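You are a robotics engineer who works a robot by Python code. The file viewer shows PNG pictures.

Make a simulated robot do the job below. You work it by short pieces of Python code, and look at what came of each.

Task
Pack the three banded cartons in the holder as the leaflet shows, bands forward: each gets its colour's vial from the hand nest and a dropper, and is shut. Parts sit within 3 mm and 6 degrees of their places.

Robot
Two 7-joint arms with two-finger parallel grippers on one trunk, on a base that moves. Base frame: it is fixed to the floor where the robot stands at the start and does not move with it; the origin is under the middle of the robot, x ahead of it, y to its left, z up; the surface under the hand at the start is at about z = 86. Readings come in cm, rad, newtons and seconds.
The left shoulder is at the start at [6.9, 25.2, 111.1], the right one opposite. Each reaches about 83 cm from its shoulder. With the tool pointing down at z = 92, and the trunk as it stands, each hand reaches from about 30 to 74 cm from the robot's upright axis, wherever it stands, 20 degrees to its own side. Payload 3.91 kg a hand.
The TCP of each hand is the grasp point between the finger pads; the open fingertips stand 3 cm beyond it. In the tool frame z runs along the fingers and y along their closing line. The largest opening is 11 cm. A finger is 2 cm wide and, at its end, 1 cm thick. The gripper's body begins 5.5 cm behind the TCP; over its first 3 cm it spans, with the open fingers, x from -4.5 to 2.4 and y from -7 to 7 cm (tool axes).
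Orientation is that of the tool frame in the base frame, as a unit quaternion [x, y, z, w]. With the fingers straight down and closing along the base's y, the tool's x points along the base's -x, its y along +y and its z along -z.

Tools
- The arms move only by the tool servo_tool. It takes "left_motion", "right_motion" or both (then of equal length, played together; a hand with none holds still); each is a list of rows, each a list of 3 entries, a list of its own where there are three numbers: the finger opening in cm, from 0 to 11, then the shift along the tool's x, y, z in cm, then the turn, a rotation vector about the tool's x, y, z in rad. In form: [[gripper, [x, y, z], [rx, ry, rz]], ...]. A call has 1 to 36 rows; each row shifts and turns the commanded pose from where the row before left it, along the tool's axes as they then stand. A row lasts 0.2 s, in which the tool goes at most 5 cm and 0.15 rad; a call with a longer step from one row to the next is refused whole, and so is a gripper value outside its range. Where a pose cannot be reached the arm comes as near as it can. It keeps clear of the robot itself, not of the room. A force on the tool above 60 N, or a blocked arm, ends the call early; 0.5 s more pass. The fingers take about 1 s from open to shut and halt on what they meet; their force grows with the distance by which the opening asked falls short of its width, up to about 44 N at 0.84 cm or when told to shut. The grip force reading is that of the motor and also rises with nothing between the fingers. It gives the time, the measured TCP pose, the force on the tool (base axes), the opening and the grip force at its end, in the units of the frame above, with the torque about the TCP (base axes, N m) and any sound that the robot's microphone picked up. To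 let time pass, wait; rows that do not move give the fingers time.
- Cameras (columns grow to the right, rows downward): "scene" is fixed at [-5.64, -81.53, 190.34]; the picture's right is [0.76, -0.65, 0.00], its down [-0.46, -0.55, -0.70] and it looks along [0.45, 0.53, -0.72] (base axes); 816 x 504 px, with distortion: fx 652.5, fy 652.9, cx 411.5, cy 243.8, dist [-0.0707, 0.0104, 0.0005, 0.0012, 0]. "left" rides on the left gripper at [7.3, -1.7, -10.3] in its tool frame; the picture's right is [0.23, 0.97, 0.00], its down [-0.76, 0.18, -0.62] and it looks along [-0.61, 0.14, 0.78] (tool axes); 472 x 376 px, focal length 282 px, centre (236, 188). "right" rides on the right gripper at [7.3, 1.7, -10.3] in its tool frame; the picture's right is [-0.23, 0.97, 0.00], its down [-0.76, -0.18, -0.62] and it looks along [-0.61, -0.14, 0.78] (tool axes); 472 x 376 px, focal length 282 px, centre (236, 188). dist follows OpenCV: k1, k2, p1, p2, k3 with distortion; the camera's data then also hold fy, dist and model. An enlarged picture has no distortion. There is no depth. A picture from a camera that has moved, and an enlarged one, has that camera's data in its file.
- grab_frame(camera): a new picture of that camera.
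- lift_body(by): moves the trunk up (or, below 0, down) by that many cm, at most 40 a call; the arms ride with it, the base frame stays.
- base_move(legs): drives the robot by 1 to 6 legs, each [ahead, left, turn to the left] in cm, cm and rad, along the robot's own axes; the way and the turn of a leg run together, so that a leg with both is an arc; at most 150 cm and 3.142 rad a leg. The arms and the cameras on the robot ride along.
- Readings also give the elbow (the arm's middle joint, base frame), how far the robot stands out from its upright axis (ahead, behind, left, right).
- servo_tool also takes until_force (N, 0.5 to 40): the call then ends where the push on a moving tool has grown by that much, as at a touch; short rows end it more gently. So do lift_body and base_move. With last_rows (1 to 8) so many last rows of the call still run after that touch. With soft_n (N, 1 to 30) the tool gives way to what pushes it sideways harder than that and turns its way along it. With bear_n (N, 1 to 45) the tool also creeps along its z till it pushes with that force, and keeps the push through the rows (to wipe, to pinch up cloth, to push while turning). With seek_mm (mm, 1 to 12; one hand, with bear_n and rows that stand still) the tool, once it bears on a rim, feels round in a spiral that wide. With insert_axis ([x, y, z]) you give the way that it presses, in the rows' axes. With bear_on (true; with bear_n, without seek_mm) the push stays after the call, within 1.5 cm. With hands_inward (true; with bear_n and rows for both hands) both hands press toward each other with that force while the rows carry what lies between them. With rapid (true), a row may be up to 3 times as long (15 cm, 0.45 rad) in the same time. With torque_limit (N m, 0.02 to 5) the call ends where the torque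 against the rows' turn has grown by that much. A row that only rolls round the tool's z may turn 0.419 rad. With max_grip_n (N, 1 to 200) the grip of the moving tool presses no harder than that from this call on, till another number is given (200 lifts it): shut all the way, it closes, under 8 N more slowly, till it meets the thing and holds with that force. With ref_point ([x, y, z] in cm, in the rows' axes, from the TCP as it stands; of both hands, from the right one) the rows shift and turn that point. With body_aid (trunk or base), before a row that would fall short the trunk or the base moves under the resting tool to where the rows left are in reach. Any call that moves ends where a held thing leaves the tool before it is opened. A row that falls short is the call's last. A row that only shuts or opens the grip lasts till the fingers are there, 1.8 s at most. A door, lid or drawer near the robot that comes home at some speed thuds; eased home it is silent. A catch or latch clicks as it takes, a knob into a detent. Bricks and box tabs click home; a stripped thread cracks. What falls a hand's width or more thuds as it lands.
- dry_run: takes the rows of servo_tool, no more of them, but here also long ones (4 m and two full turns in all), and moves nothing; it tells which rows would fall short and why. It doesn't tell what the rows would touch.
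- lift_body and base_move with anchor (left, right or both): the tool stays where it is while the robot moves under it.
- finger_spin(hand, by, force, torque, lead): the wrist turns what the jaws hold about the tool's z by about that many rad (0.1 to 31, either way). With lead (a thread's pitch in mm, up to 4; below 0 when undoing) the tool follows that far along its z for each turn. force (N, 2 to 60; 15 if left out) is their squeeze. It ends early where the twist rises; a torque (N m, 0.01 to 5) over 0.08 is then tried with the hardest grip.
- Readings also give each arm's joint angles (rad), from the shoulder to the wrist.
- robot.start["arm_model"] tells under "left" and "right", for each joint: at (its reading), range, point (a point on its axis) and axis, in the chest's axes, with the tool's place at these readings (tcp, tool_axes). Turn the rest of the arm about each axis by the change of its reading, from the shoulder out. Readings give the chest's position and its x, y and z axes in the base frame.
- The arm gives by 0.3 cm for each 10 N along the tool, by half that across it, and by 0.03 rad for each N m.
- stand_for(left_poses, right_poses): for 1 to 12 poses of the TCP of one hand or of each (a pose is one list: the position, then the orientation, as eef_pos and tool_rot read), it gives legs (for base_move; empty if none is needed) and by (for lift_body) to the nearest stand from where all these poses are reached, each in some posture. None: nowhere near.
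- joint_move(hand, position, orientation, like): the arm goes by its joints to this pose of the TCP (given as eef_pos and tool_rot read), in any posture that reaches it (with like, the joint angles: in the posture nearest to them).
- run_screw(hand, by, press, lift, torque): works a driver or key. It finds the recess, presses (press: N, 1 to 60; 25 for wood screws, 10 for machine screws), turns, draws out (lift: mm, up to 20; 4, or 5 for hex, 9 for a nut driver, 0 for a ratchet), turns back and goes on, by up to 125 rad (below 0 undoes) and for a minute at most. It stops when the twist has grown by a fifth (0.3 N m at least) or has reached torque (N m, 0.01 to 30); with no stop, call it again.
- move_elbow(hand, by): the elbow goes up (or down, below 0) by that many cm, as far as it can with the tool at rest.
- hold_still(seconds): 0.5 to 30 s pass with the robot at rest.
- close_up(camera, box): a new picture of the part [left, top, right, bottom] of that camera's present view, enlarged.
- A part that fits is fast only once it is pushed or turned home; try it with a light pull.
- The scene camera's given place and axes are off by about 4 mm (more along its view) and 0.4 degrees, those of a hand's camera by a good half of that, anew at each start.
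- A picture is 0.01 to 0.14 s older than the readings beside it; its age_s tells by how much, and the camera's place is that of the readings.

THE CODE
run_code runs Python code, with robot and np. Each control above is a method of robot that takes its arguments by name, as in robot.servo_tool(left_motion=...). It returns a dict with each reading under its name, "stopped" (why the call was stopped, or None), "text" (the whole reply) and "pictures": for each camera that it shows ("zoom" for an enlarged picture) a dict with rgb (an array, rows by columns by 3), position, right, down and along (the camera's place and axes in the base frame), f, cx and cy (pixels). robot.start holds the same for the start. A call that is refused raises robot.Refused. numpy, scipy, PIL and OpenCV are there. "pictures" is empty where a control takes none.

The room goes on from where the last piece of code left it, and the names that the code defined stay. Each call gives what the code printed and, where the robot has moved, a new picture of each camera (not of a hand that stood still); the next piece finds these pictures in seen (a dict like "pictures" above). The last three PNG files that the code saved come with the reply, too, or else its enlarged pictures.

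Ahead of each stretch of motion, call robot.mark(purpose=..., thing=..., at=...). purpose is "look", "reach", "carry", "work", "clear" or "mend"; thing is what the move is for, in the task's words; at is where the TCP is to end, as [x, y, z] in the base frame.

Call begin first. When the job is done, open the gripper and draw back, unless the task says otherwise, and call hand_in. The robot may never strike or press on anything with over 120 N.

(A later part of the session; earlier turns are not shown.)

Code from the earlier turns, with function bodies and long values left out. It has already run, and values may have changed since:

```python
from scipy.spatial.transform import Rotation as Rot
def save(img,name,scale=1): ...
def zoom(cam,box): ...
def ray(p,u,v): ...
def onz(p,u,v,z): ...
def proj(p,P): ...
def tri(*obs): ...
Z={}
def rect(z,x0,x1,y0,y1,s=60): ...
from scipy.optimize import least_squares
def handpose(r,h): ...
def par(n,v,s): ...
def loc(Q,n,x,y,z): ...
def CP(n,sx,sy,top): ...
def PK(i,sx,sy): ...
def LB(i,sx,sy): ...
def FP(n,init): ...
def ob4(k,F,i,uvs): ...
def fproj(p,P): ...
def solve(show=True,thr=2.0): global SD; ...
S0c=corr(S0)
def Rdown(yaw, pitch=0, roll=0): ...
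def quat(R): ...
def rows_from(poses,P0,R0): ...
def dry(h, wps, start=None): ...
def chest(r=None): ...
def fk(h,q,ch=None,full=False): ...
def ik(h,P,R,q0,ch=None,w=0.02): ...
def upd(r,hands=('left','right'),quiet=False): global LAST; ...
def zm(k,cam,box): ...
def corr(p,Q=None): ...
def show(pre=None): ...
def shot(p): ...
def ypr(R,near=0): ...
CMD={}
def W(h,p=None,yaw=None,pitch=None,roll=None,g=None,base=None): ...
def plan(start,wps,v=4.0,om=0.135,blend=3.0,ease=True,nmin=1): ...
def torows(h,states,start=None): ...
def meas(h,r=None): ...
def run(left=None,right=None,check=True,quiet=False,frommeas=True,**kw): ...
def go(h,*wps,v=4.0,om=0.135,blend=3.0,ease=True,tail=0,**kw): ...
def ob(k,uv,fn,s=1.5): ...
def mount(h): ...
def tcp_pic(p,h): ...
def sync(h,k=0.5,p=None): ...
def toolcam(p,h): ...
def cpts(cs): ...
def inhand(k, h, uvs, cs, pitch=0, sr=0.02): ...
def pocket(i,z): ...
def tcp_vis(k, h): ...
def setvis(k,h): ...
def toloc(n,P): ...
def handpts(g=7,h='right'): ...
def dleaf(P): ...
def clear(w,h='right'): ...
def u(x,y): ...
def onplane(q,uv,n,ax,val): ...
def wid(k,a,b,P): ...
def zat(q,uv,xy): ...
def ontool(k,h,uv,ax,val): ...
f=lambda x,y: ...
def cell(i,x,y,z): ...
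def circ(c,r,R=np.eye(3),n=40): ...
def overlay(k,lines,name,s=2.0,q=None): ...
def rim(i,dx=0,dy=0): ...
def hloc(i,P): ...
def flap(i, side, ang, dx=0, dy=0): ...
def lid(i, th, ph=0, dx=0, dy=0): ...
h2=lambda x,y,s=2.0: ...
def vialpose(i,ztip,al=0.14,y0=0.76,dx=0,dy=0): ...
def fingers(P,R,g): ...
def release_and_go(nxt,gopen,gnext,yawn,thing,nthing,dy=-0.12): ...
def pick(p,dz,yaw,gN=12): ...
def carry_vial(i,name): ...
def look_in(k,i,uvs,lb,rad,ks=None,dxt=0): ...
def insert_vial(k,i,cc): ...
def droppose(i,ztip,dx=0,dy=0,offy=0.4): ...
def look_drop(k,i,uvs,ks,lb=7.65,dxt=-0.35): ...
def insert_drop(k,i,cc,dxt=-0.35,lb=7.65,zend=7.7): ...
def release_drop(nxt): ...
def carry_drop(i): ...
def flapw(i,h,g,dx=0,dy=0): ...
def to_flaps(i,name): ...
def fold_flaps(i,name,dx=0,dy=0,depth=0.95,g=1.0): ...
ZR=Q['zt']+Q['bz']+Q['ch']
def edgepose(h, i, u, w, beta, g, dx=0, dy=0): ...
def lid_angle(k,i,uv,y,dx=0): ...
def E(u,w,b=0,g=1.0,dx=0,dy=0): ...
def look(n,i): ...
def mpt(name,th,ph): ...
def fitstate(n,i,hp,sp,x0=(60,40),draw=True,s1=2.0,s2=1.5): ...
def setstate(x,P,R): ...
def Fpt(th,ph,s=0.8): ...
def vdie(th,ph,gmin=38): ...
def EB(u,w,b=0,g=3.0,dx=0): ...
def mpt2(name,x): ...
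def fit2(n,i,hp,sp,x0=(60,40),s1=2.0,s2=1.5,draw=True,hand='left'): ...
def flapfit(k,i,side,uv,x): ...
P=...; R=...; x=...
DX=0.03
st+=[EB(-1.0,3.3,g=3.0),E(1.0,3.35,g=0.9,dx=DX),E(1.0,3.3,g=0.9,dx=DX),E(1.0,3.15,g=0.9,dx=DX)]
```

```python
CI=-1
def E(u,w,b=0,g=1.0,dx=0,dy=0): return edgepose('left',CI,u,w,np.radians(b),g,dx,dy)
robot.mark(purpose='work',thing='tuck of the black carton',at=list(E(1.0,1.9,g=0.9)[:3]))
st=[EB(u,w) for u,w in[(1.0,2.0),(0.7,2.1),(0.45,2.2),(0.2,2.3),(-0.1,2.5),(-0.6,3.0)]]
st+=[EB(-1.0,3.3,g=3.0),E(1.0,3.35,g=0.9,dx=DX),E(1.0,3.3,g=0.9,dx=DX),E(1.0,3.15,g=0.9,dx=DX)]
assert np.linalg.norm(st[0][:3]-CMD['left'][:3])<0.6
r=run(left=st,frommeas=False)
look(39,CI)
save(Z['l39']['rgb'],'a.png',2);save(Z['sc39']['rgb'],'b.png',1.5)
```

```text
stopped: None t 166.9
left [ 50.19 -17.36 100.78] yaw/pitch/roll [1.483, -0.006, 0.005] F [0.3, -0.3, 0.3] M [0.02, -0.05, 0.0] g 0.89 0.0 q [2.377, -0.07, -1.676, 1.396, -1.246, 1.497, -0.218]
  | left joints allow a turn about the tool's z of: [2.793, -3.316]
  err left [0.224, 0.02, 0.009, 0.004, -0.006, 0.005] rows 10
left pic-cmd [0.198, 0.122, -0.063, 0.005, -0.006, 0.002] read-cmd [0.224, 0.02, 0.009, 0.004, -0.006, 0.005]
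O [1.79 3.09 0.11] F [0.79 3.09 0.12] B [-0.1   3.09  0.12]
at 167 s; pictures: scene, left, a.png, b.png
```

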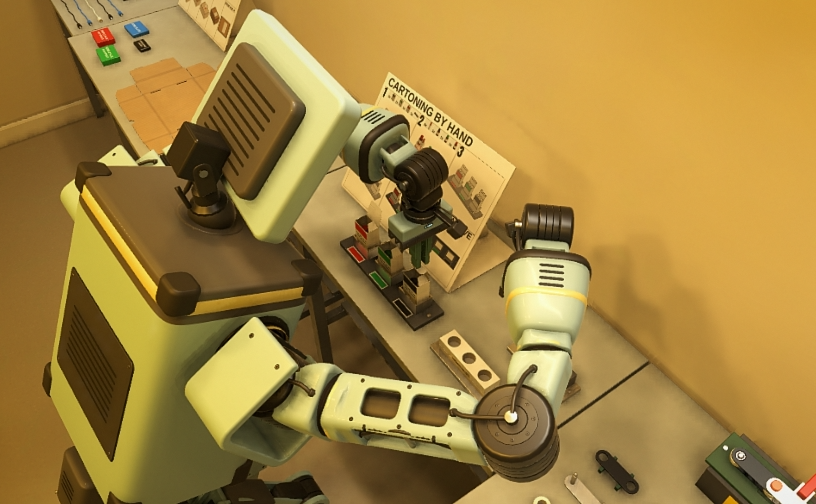

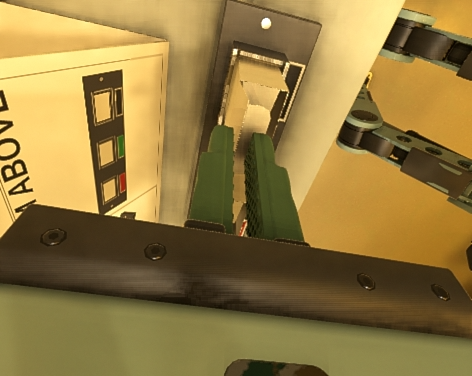

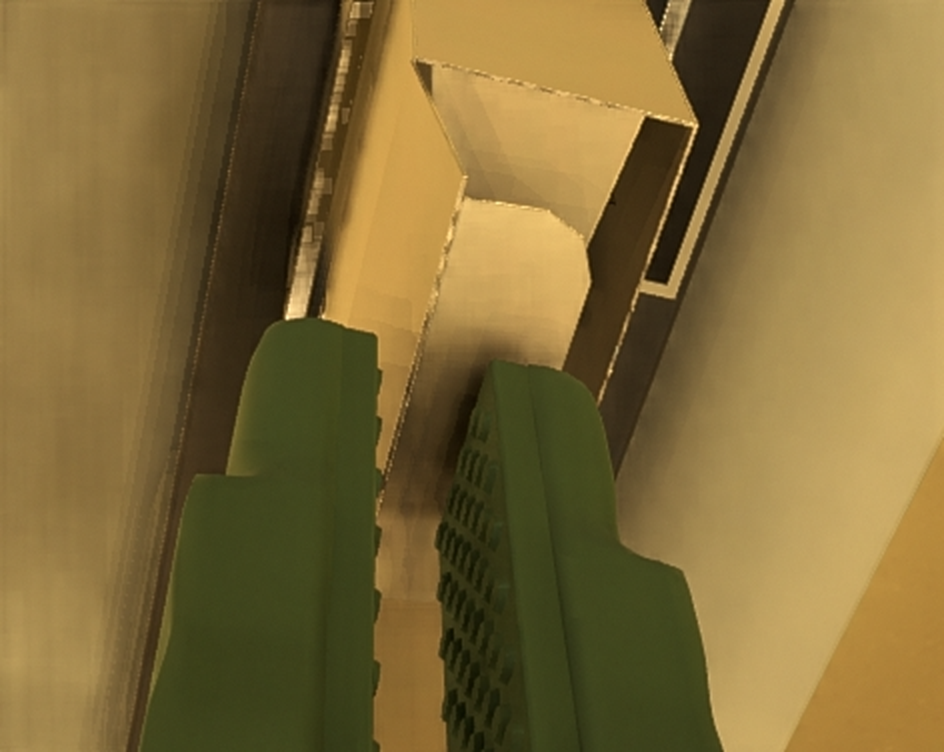

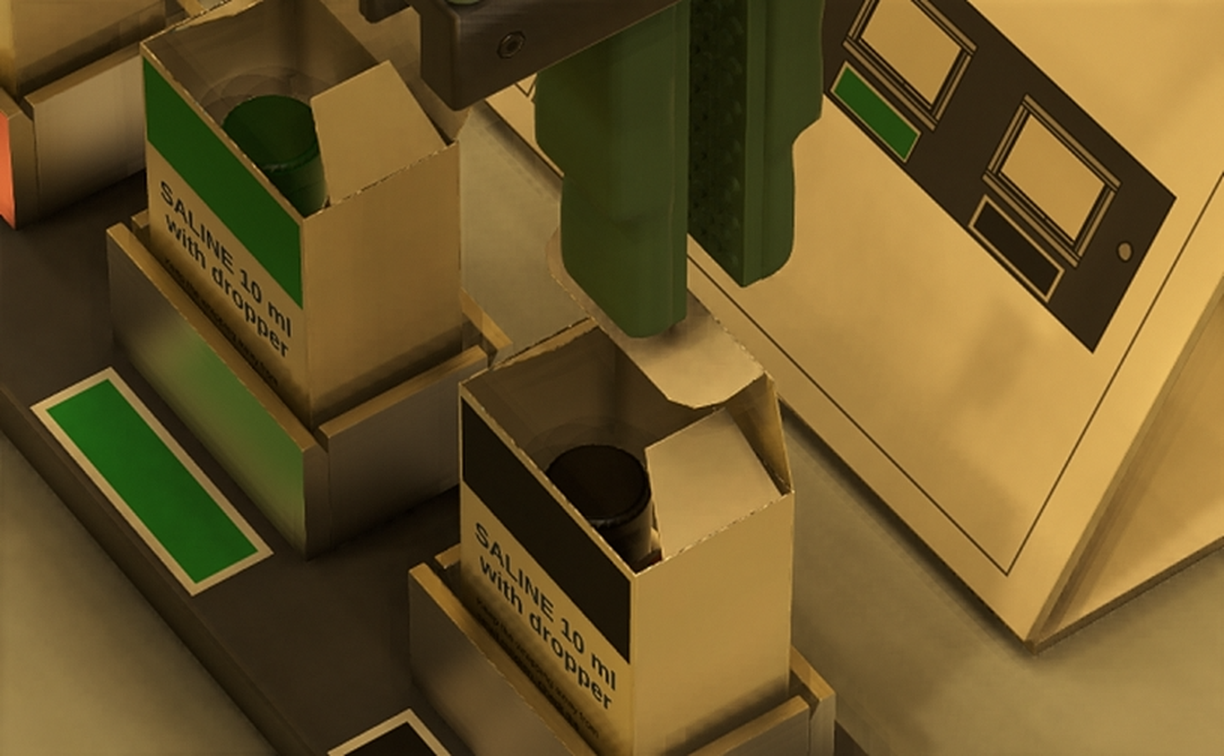

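```python
x,P,R=fit2(39,-1,{'hn':(413,60),'fn':(697,125),'cn':(467,177),'t0':(464,196),'t1':(550,210),'t2':(582,236),'t3':(591,280),'d0':(644,116)},{'fn':(635,573),'hn':(793,491),'ff':(461,384),'cn':(771,378),'t1':(724,403),'t2':(697,407),'d1':(648,449),'d2':(726,407),'d0':(663,560)},x0=(80,90),draw=False)
```

```text
theta 82.3 phi 92.4 flap 39.3 tilt -0.0 carton [ 0.03  0.01 -0.01] cam [-0.12 -0.03 -0.04] res 1.7
O [1.9  3.05] F [0.9  3.05] B [0.01 3.05] hn [-0.06 -0.01] fn [ 2.87 -0.01] cn [0.34 2.83] t3 [1.72 2.59] (pocket frame)
at 167 s; pictures: none, as the robot has not moved
```

```python
setstate(x,P,R);G=0.89
cr=np.array([0.34,2.83]);th0=np.radians(82.3)
def die(b): 
    B=cr-b*np.array([np.cos(th0),np.sin(th0)])-[0.06,0];return E(B[0]+G,B[1],g=0.9)
for bs in([0.0,0.25,0.45,0.55],[0.65,0.75],[0.85,0.95]):
    r=run(left=[die(b) for b in bs]+[die(bs[-1])],frommeas=False,check=False)
    if r['left_ft_force'][2]>2 or 'thud' in r['text']: break
look(40,CI)
save(Z['l40']['rgb'],'a.png',2);save(Z['sc40']['rgb'],'b.png',1.5)
```

```text
stopped: None t 168.0
left [ 49.91 -17.39  99.99] yaw/pitch/roll [1.476, 0.0, -0.003] F [-0.2, 0.1, 0.7] M [-0.01, 0.03, 0.0] g 0.89 0.5 q [2.368, -0.077, -1.686, 1.408, -1.258, 1.487, -0.213]
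  | left joints allow a turn about the tool's z of: [2.793, -3.316]
  | heard: thud
  err left [0.07, -0.021, 0.084, -0.003, 0.0, -0.003] rows 5
left pic-cmd [0.006, -0.072, -0.105, -0.005, 0.001, -0.003] read-cmd [0.07, -0.021, 0.084, -0.003, 0.0, -0.003]
O [ 2.07  2.18 -0.06] F [ 1.07  2.18 -0.07] B [ 0.18  2.18 -0.07]
at 168 s; pictures: scene, left, a.png, b.png
```

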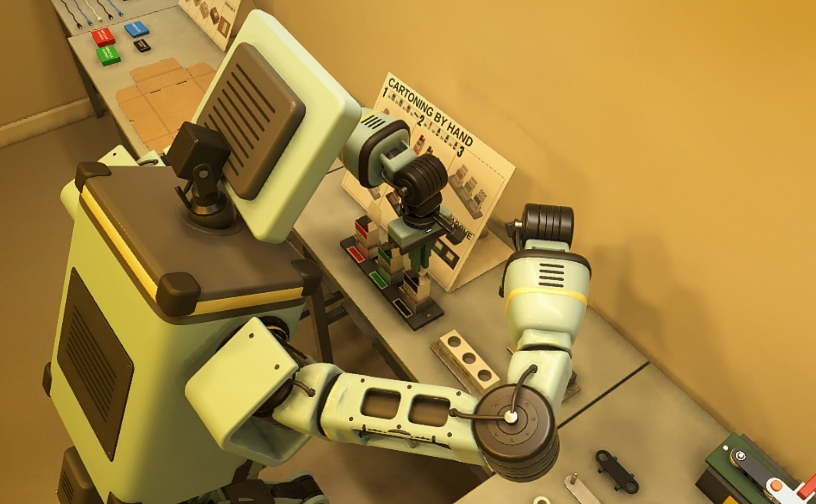

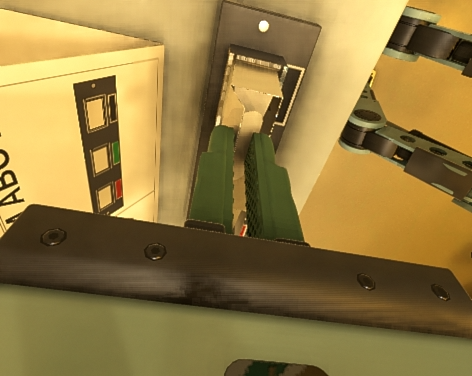

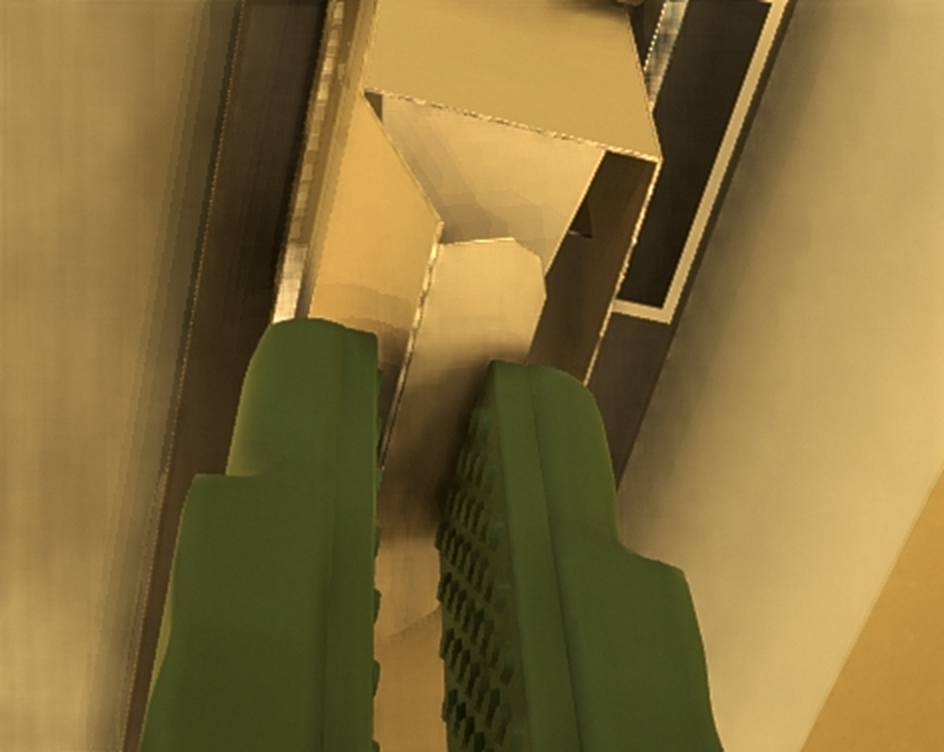

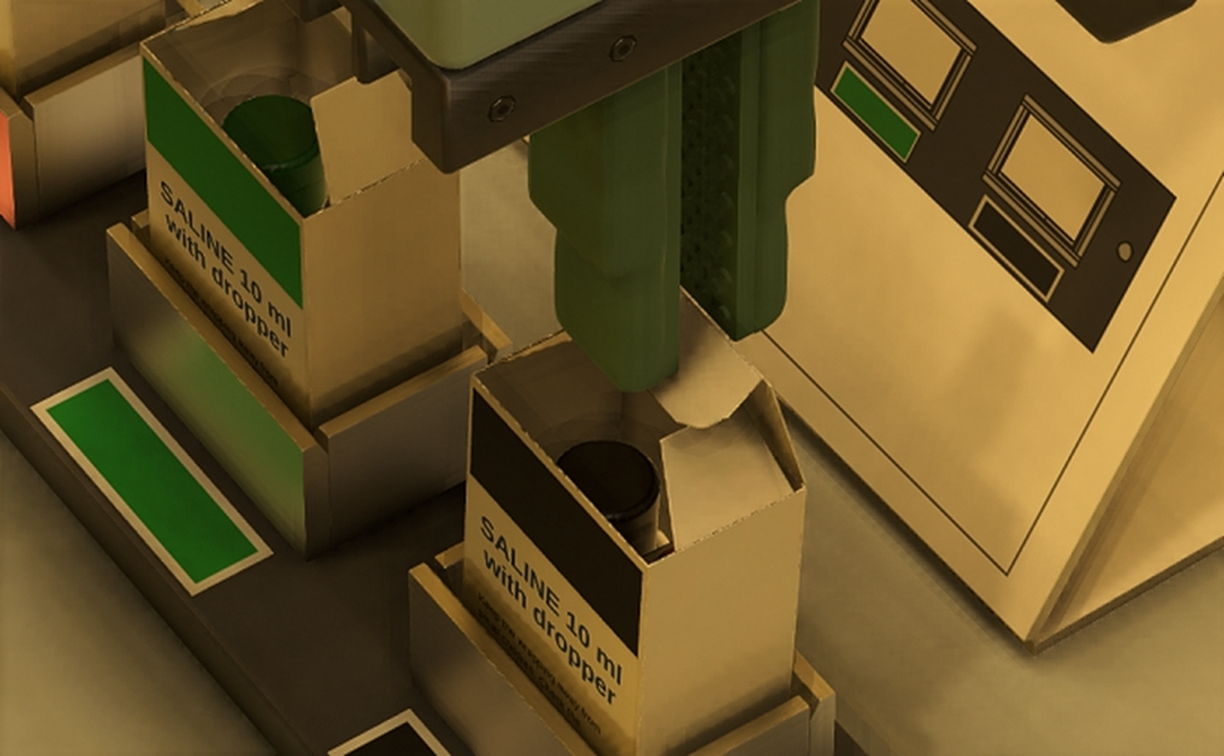

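```python
import inspect
hp=dict(hn=(364,89),fn=(660,161),cn=(442,224),t0=(438,244),t1=(513,238),t2=(541,258),t3=(546,298),d0=(605,149))
sp=dict(fn=(645,566),hn=(805,486),ff=(473,375),cn=(767,383),t1=(728,418),t2=(703,428),d1=(660,439))
x,P,R=fit2(40,-1,hp,sp,x0=(78,112))
```

```text
theta 74.7 phi 110.4 flap 41.7 tilt 1.8 carton [ 0.25 -0.01  0.04] cam [-0.1   0.01 -0.  ] res 1.3
O [2.17 2.17] F [1.17 2.18] B [0.28 2.18] hn [-0.27 -0.01] fn [2.66 0.08] cn [0.42 2.78] t3 [1.58 2.  ] (pocket frame)
at 168 s; pictures: a.png, b.png
```

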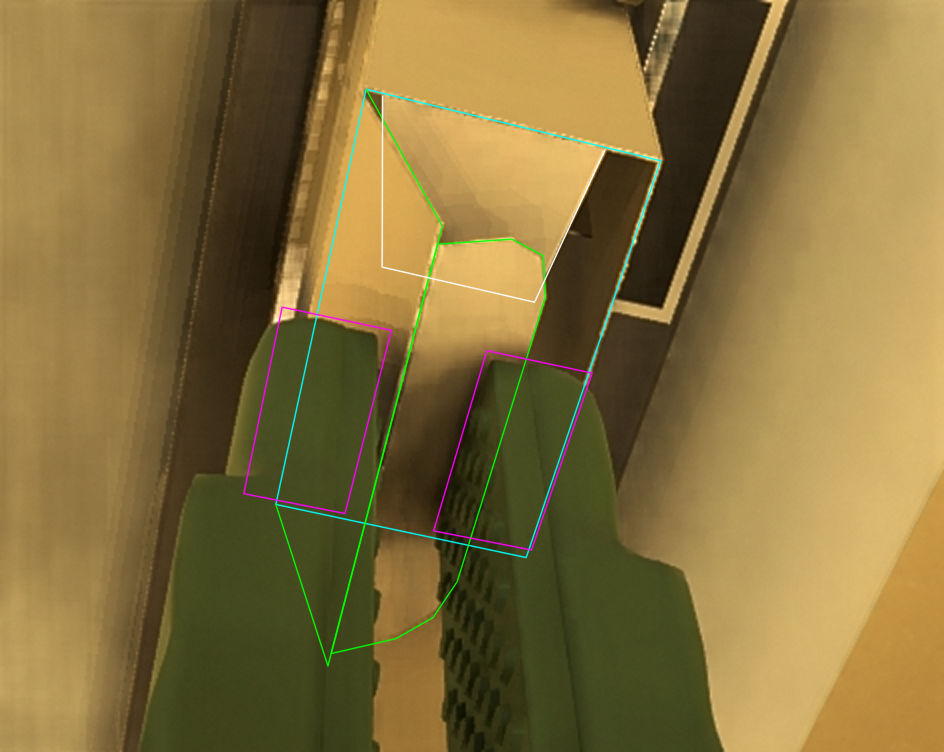

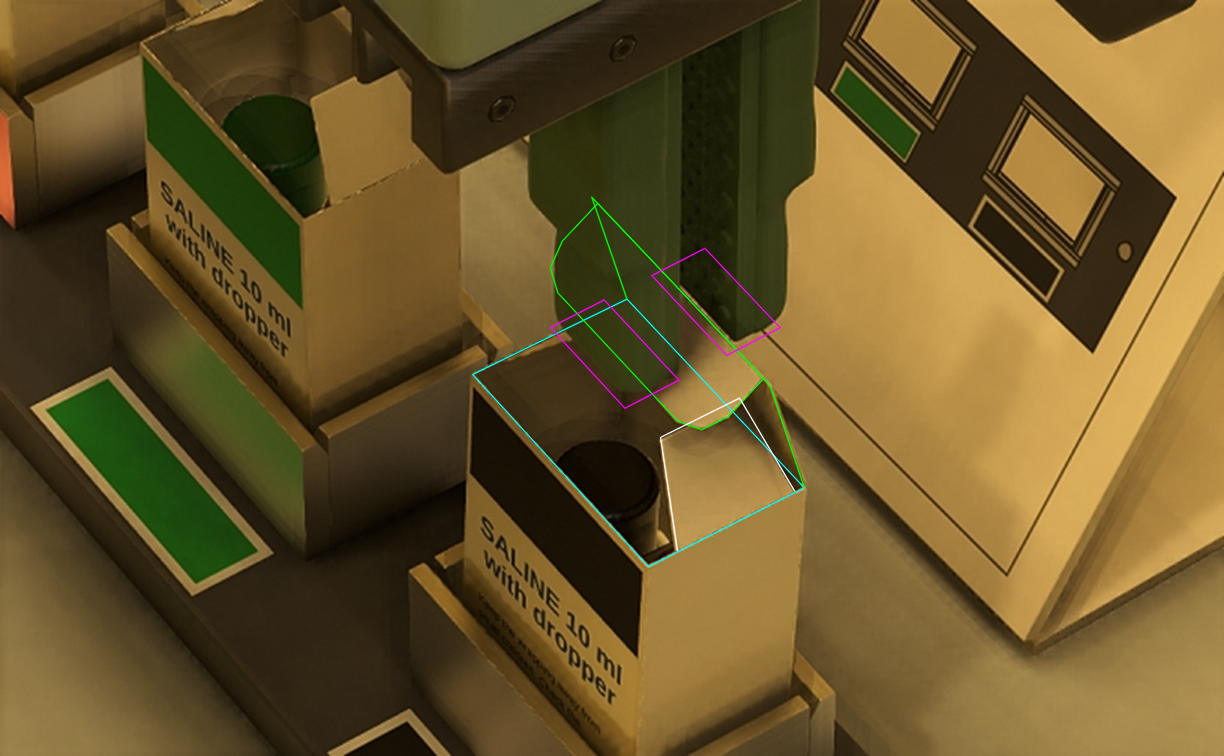

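```python
setstate(x,P,R)
def EI(i,u,w,b=0,g=0.9,dx=0,dy=0): return edgepose('left',i,u,w,np.radians(b),g,dx,dy)
st=[EI(-1,1.17+0.03*k,2.18+0.17*k) for k in range(1,6)]
st+=plan(st[-1],[EI(-1,1.2,4.9),EI(0,-3.7,4.9),EI(0,-3.6,3.6)],v=2.2,blend=1.2)
robot.mark(purpose='reach',thing='green carton tuck flap',at=st[-1][:3].tolist())
r=run(left=st,frommeas=False)
look(41,0)
c=proj(S0c,[cell(-1,0,0,ZR+1)])[0];zm('sb41','scene',[c[0]-30,c[1]-30,c[0]+30,c[1]+30])
save(Z['l41']['rgb'],'a.png',2);save(Z['sc41']['rgb'],'b.png',1.5);save(Z['sb41']['rgb'],'c.png',1.5)
```

```text
stopped: None t 171.0
left [ 55.51  -8.95 101.22] yaw/pitch/roll [1.483, 0.005, 0.006] F [-0.2, -0.1, -0.1] M [-0.02, -0.01, 0.03] g 0.89 0.0 q [2.36, 0.129, -1.684, 1.426, -1.278, 1.546, -0.384]
  | left joints allow a turn about the tool's z of: [2.618, -3.84]
  err left [0.172, -0.121, -0.001, 0.004, 0.005, 0.006] rows 13
left pic-cmd [0.154, -0.073, 0.044, 0.005, 0.005, 0.006] read-cmd [0.172, -0.121, -0.001, 0.004, 0.005, 0.006]
O [-2.75  3.65 -0.05] F [-3.75  3.65 -0.05] B [-4.64  3.64 -0.04]
at 171 s; pictures: scene, left, a.png, b.png, c.png
```

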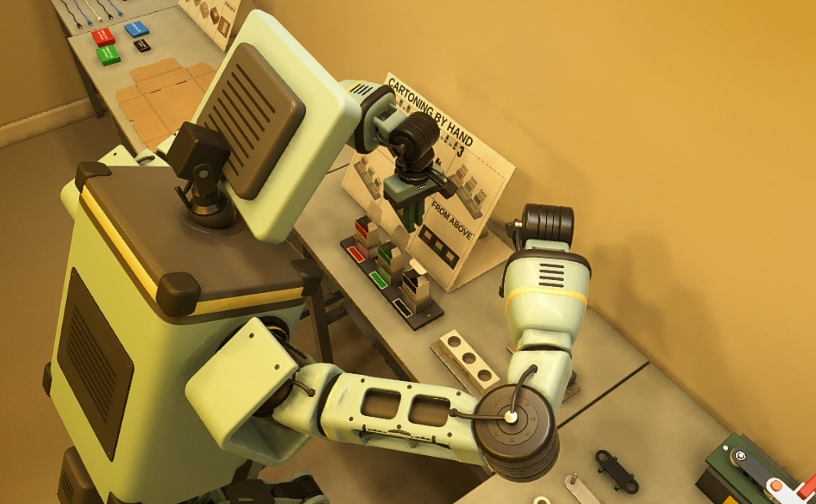

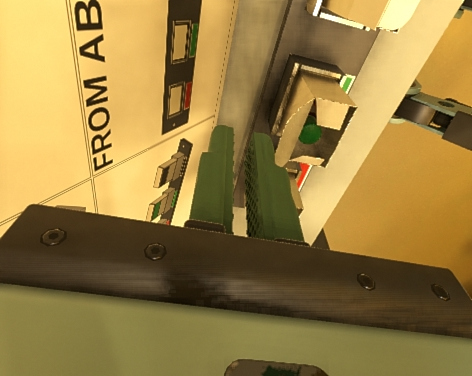

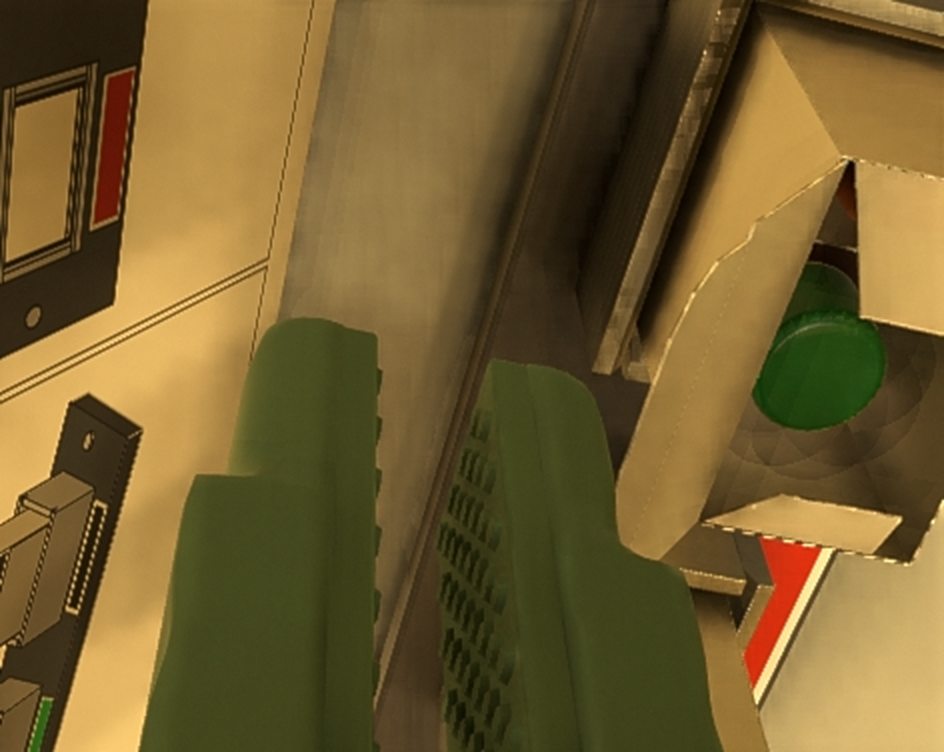

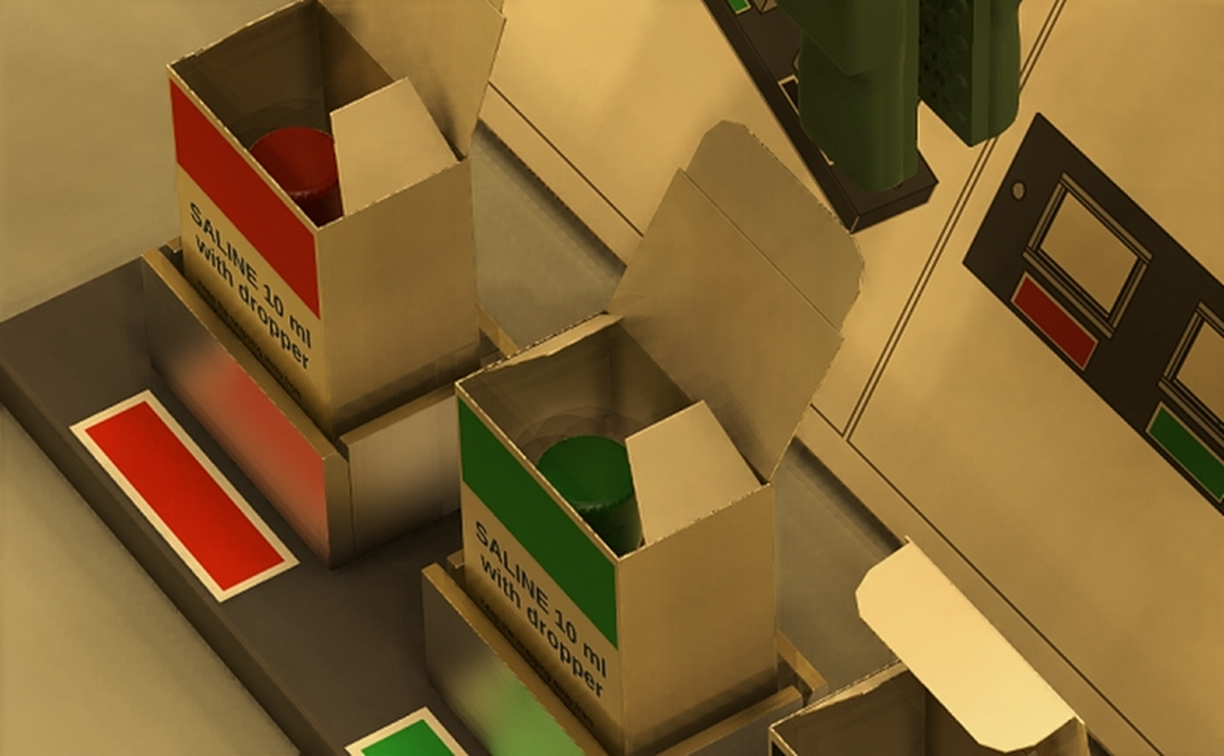

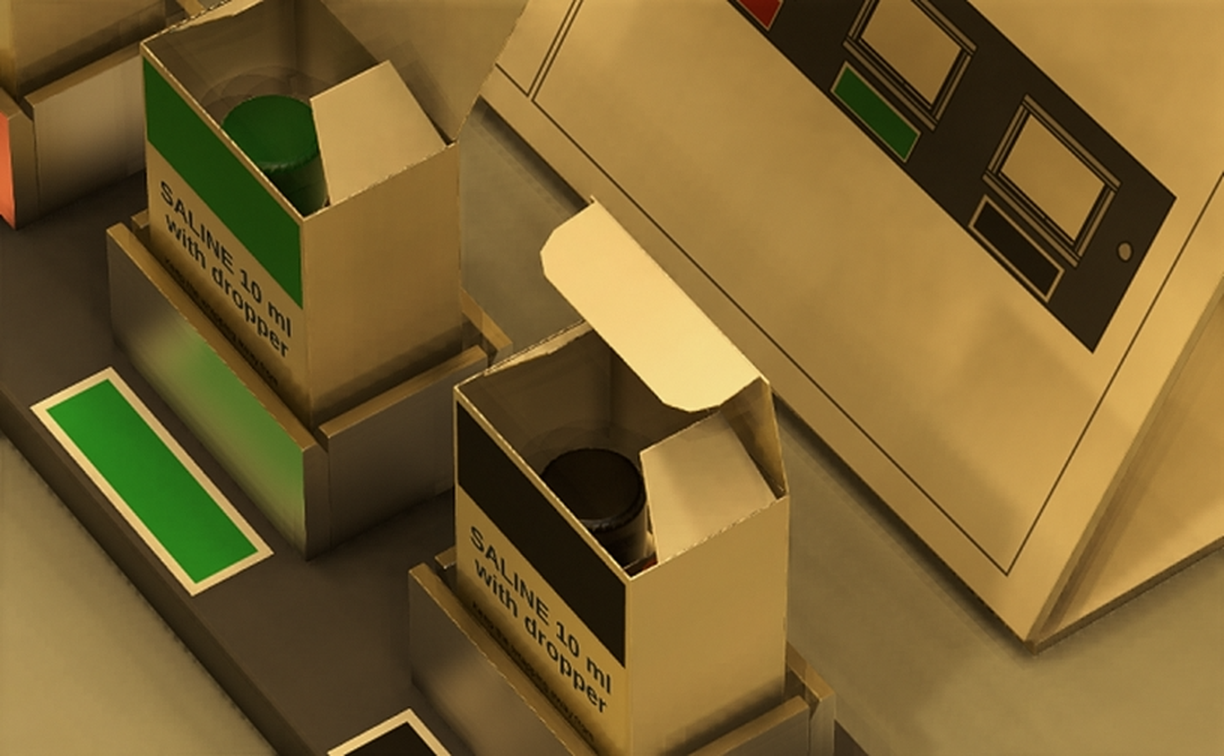

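```python
def fits(key,i,sp,x0=(80,90,45),s2=1.5,draw=None):
    qs=corr(Z[key])
    def tf(x,p):
        p=Rot.from_rotvec([0,x[8],x[10]]).apply(p);return cell(i,p[0]+x[2],p[1]+x[3],ZR+p[2]+x[4])
    def f(x):
        r=[(fproj(qs,tf(x,mpt2(k,x)))-h2(*uv,s2))/1.0 for k,uv in sp.items()]
        return np.r_[np.concatenate(r),x[2]/.3,x[3]/.15,(x[4]-abs(x[8])*1.4)/.06,x[5:8]/.08,(x[8]-x[2]/6.5)/0.012,(x[9]-np.radians(x0[2]))/1,x[10]/0.015,(x[:2]-np.radians(x0[:2]))/2]
    s=least_squares(f,np.r_[np.radians(x0[:2]),np.zeros(7),np.radians(x0[2]),0]);x=s.x
    print('theta %.1f phi %.1f flap %.1f tilt %.1f'%tuple(np.degrees(x[[0,1,9,8]])),'carton',x[2:5],'res',np.abs(s.fun).max().round(1))
    if draw:
        seq=lambda names:np.array([tf(x,mpt2(k,x)) for k in names.split()])
        L=[(seq('hn fn ff hf hn'),(0,255,255)),(seq('hn cn t0 t1 t2 t3 u3 u2 u1 u0 t0 cf hf'),(0,255,0)),(seq('d0 d1 d2 d3'),(255,255,255))]
        overlay(key,L,draw,1.5)
    return x
xb=fits('sb41',-1,dict(fn=(628,575),hn=(789,496),ff=(455,385),cn=(768,383),t1=(718,406),t2=(690,412),d1=(641,449),cf=(591,195),u1=(552,228),u2=(541,255)),draw='a.png')
xg=fits('sc41',0,dict(fn=(620,560),hn=(773,481),ff=(456,381),cn=(844,339),cf=(680,168),d1=(627,437),d2=(703,401)),x0=(119,0,45),draw='b.png')
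```

```text
theta 82.0 phi 95.5 flap 41.5 tilt 0.2 carton [-0.04  0.02 -0.02] res 2.1
theta 120.1 phi 0.0 flap 47.3 tilt 0.1 carton [-0.04  0.04 -0.01] res 1.9
at 171 s; pictures: a.png, b.png
```

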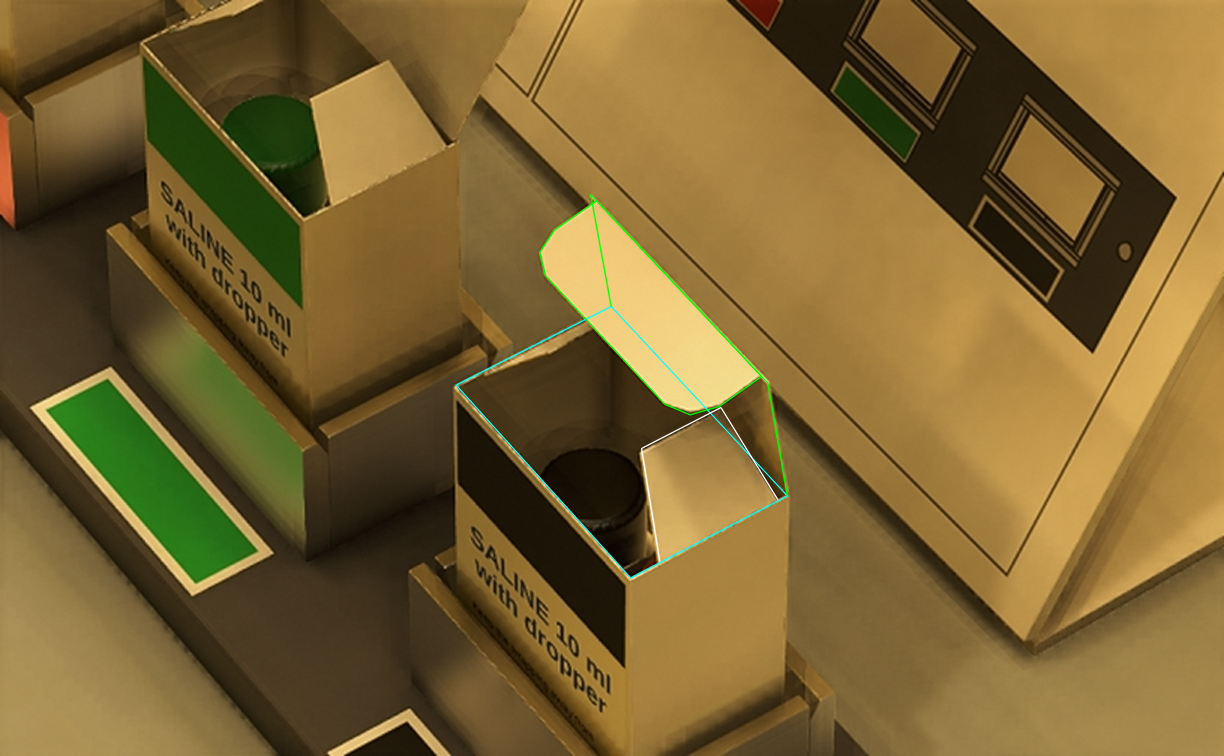

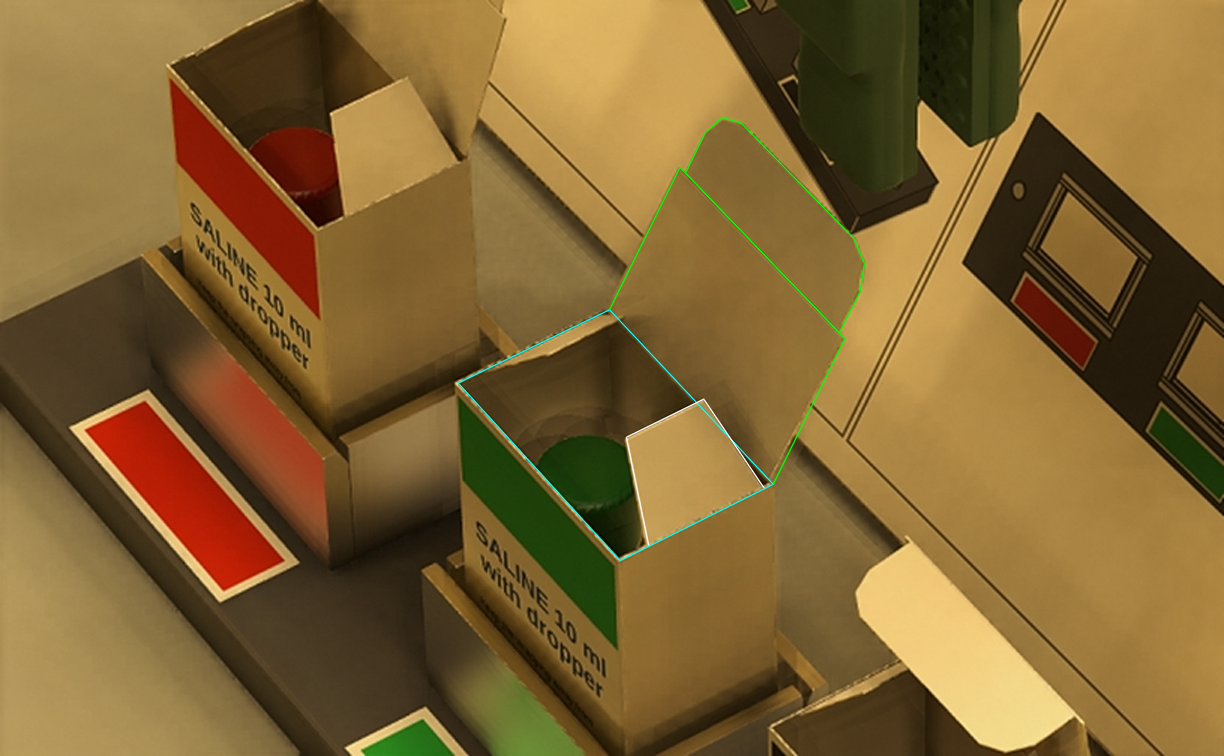

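```python
sync('left',1.0);CI=0
pts=[(-3.4,3.35),(-2.6,3.35),(-1.8,3.4),(-1.0,3.48),(-0.4,3.52),(0.1,3.52),(0.5,3.42),(0.85,3.32),(1.15,3.19),(1.4,3.04),(1.62,2.9),(1.8,2.78)]
pts+=[tuple(Fpt(*a)) for a in[(68,73),(67,83),(66,92)]]
print(np.round(pts,2))
st=[EI(0,u,w,dy=0.05) for u,w in pts]
robot.mark(purpose='work',thing='green carton tuck flap',at=st[-1][:3].tolist())
r=run(left=st,frommeas=False)
look(42,0);save(Z['l42']['rgb'],'a.png',2);save(Z['sc42']['rgb'],'b.png',1.5)
```

```text
left pic-cmd [0.154, -0.073, 0.044, 0.005, 0.005, 0.006] read-cmd [0.172, -0.121, -0.001, 0.004, 0.005, 0.006]
[[-3.4   3.35]
 [-2.6   3.35]
 [-1.8   3.4 ]
 [-1.    3.48]
 [-0.4   3.52]
 [ 0.1   3.52]
 [ 0.5   3.42]
 [ 0.85  3.32]
 [ 1.15  3.19]
 [ 1.4   3.04]
 [ 1.62  2.9 ]
 [ 1.8   2.78]
 [ 1.87  2.59]
 [ 1.89  2.42]
 [ 1.89  2.27]]
stopped: None t 174.3
left [49.83 -8.24 99.99] yaw/pitch/roll [1.475, 0.0, -0.006] F [1.0, 0.7, 1.2] M [-0.01, 0.0, -0.01] g 0.89 0.1 q [2.375, 0.201, -1.695, 1.691, -1.285, 1.477, -0.208]
  | left joints allow a turn about the tool's z of: [2.793, -3.665]
  err left [-0.049, 0.039, 0.097, -0.005, 0.0, -0.006] rows 15
left pic-cmd [0.056, 0.192, 0.125, -0.005, 0.0, -0.002] read-cmd [-0.049, 0.039, 0.097, -0.005, 0.0, -0.006]
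O [2.84 2.39 0.25] F [1.84 2.4  0.25] B [0.95 2.4  0.24]
at 174 s; pictures: scene, left, a.png, b.png
```

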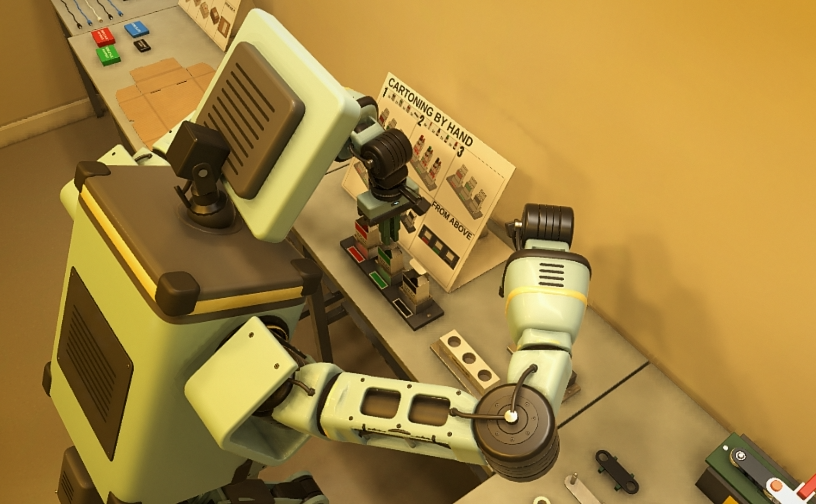

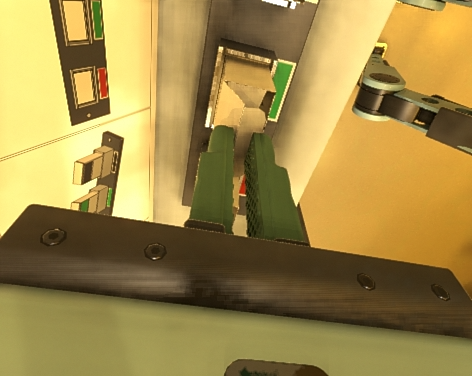

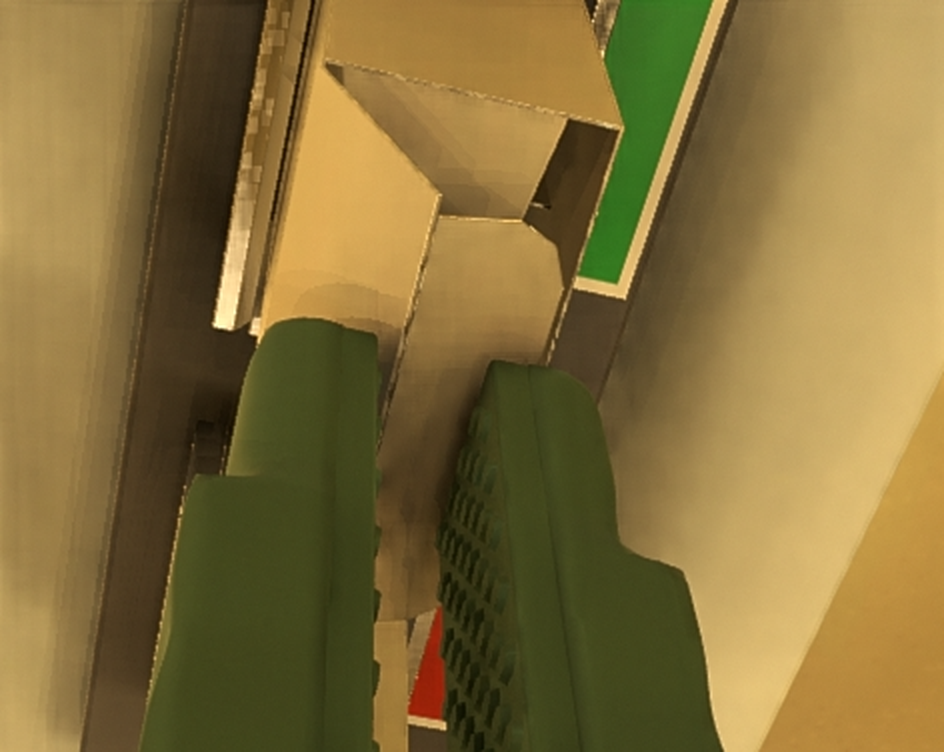

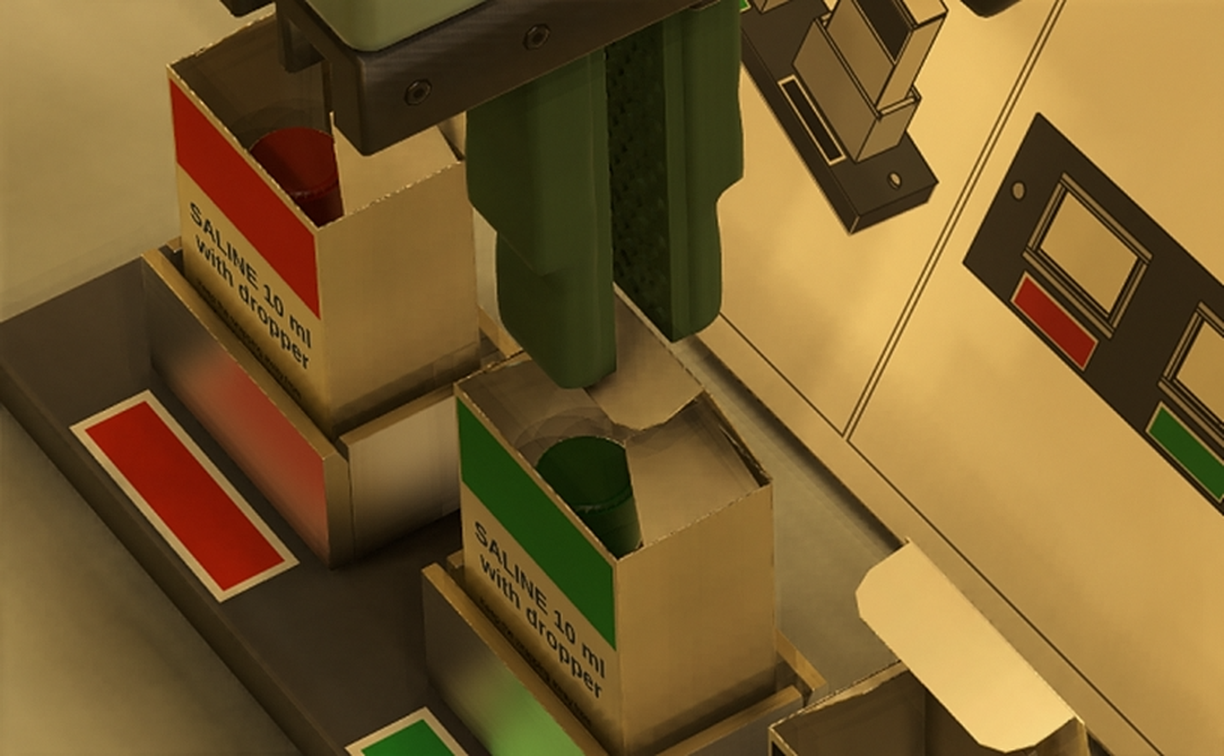

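```python
hp=dict(hn=(326,62),fn=(623,128),cn=(441,195),t0=(438,216),t1=(526,222),t2=(556,245),t3=(563,288),d0=(568,119))
sp=dict(fn=(620,560),hn=(773,481),ff=(456,381),cn=(707,390),t1=(661,424),t2=(638,430),d1=(627,437))
x,P,R=fit2(42,0,hp,sp,x0=(66,90))
```

```text
theta 68.5 phi 89.3 flap 41.2 tilt -0.4 carton [-0.07  0.08 -0.  ] cam [-0.06 -0.09 -0.07] res 2.0
O [2.89 2.33] F [1.89 2.33] B [1.   2.33] hn [0.05 0.01] fn [ 2.98 -0.01] cn [1.13 2.67] t3 [2.44 2.17] (pocket frame)
at 174 s; pictures: a.png, b.png
```

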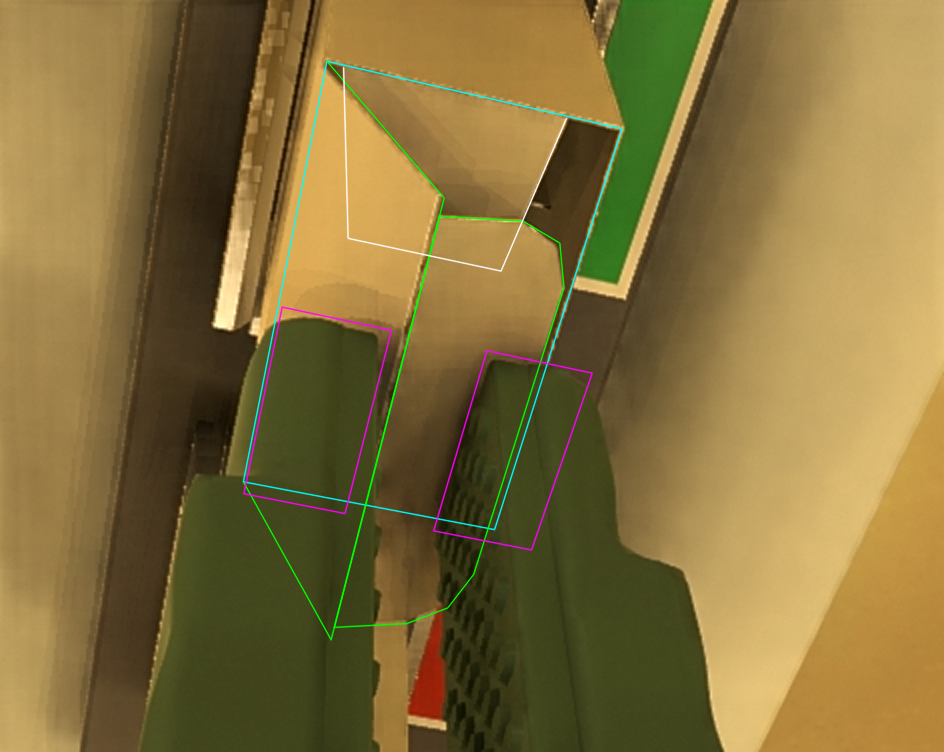

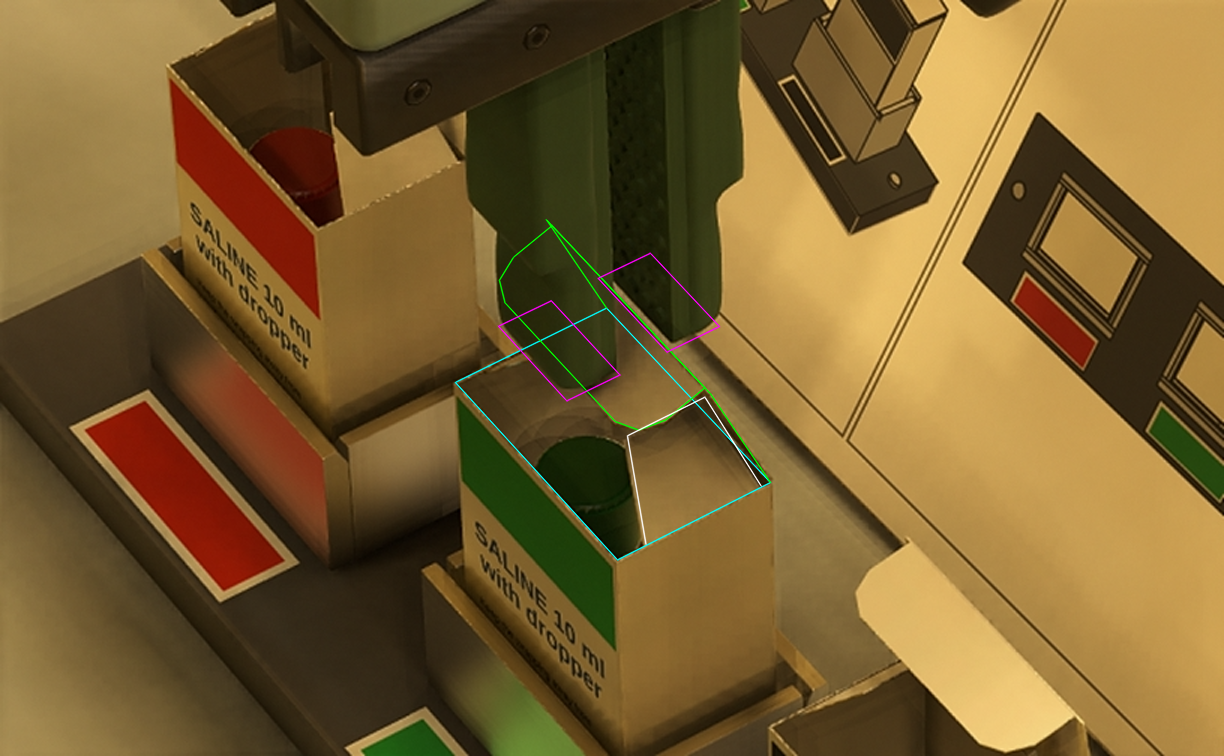

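```python
setstate(x,P,R)
st=[EI(0,u,w,dy=0.1) for u,w in[(1.84,2.22),(1.78,2.12),(1.77,2.09),(1.77,2.2),(1.77,2.37),(1.77,2.56),(1.77,2.78)]]
robot.mark(purpose='work',thing='green carton tuck flap',at=st[2][:3].tolist())
r=run(left=st[:3],frommeas=False)
st=st[3:]
st+=plan(st[-1],[EI(0,1.7,5.1),EI(1,-3.0,5.1),EI(1,-2.9,3.5,dy=-0.05)],v=2.2,blend=1.2)
robot.mark(purpose='reach',thing='red carton tuck flap',at=st[-1][:3].tolist())
r=run(left=st,frommeas=False)
look(43,1);save(Z['l43']['rgb'],'a.png',2);save(Z['sc43']['rgb'],'b.png',1.5)
```

```text
stopped: None t 175.3
left [49.8  -8.22 99.88] yaw/pitch/roll [1.475, 0.0, -0.003] F [0.2, 0.1, 1.3] M [-0.04, -0.03, -0.03] g 0.89 0.1 q [2.372, 0.201, -1.696, 1.693, -1.288, 1.473, -0.208]
  | left joints allow a turn about the tool's z of: [2.793, -3.665]
  err left [-0.199, 0.02, 0.169, -0.005, 0.0, -0.003] rows 3
stopped: None t 178.4
left [ 55.28   0.27 101.07] yaw/pitch/roll [1.48, -0.003, -0.003] F [0.4, 0.1, 0.1] M [-0.01, 0.01, 0.01] g 0.89 0.1 q [2.367, 0.394, -1.707, 1.648, -1.299, 1.527, -0.433]
  | left joints allow a turn about the tool's z of: [2.618, -3.84]
  err left [-0.177, 0.117, -0.051, 0.001, -0.003, -0.003] rows 12
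left pic-cmd [-0.01, 0.055, -0.087, 0.0, -0.002, -0.001] read-cmd [-0.177, 0.117, -0.051, 0.001, -0.003, -0.003]
O [-1.89  3.41 -0.  ] F [-2.89  3.41 -0.  ] B [-3.78  3.41 -0.  ]
at 178 s; pictures: scene, left, a.png, b.png
```

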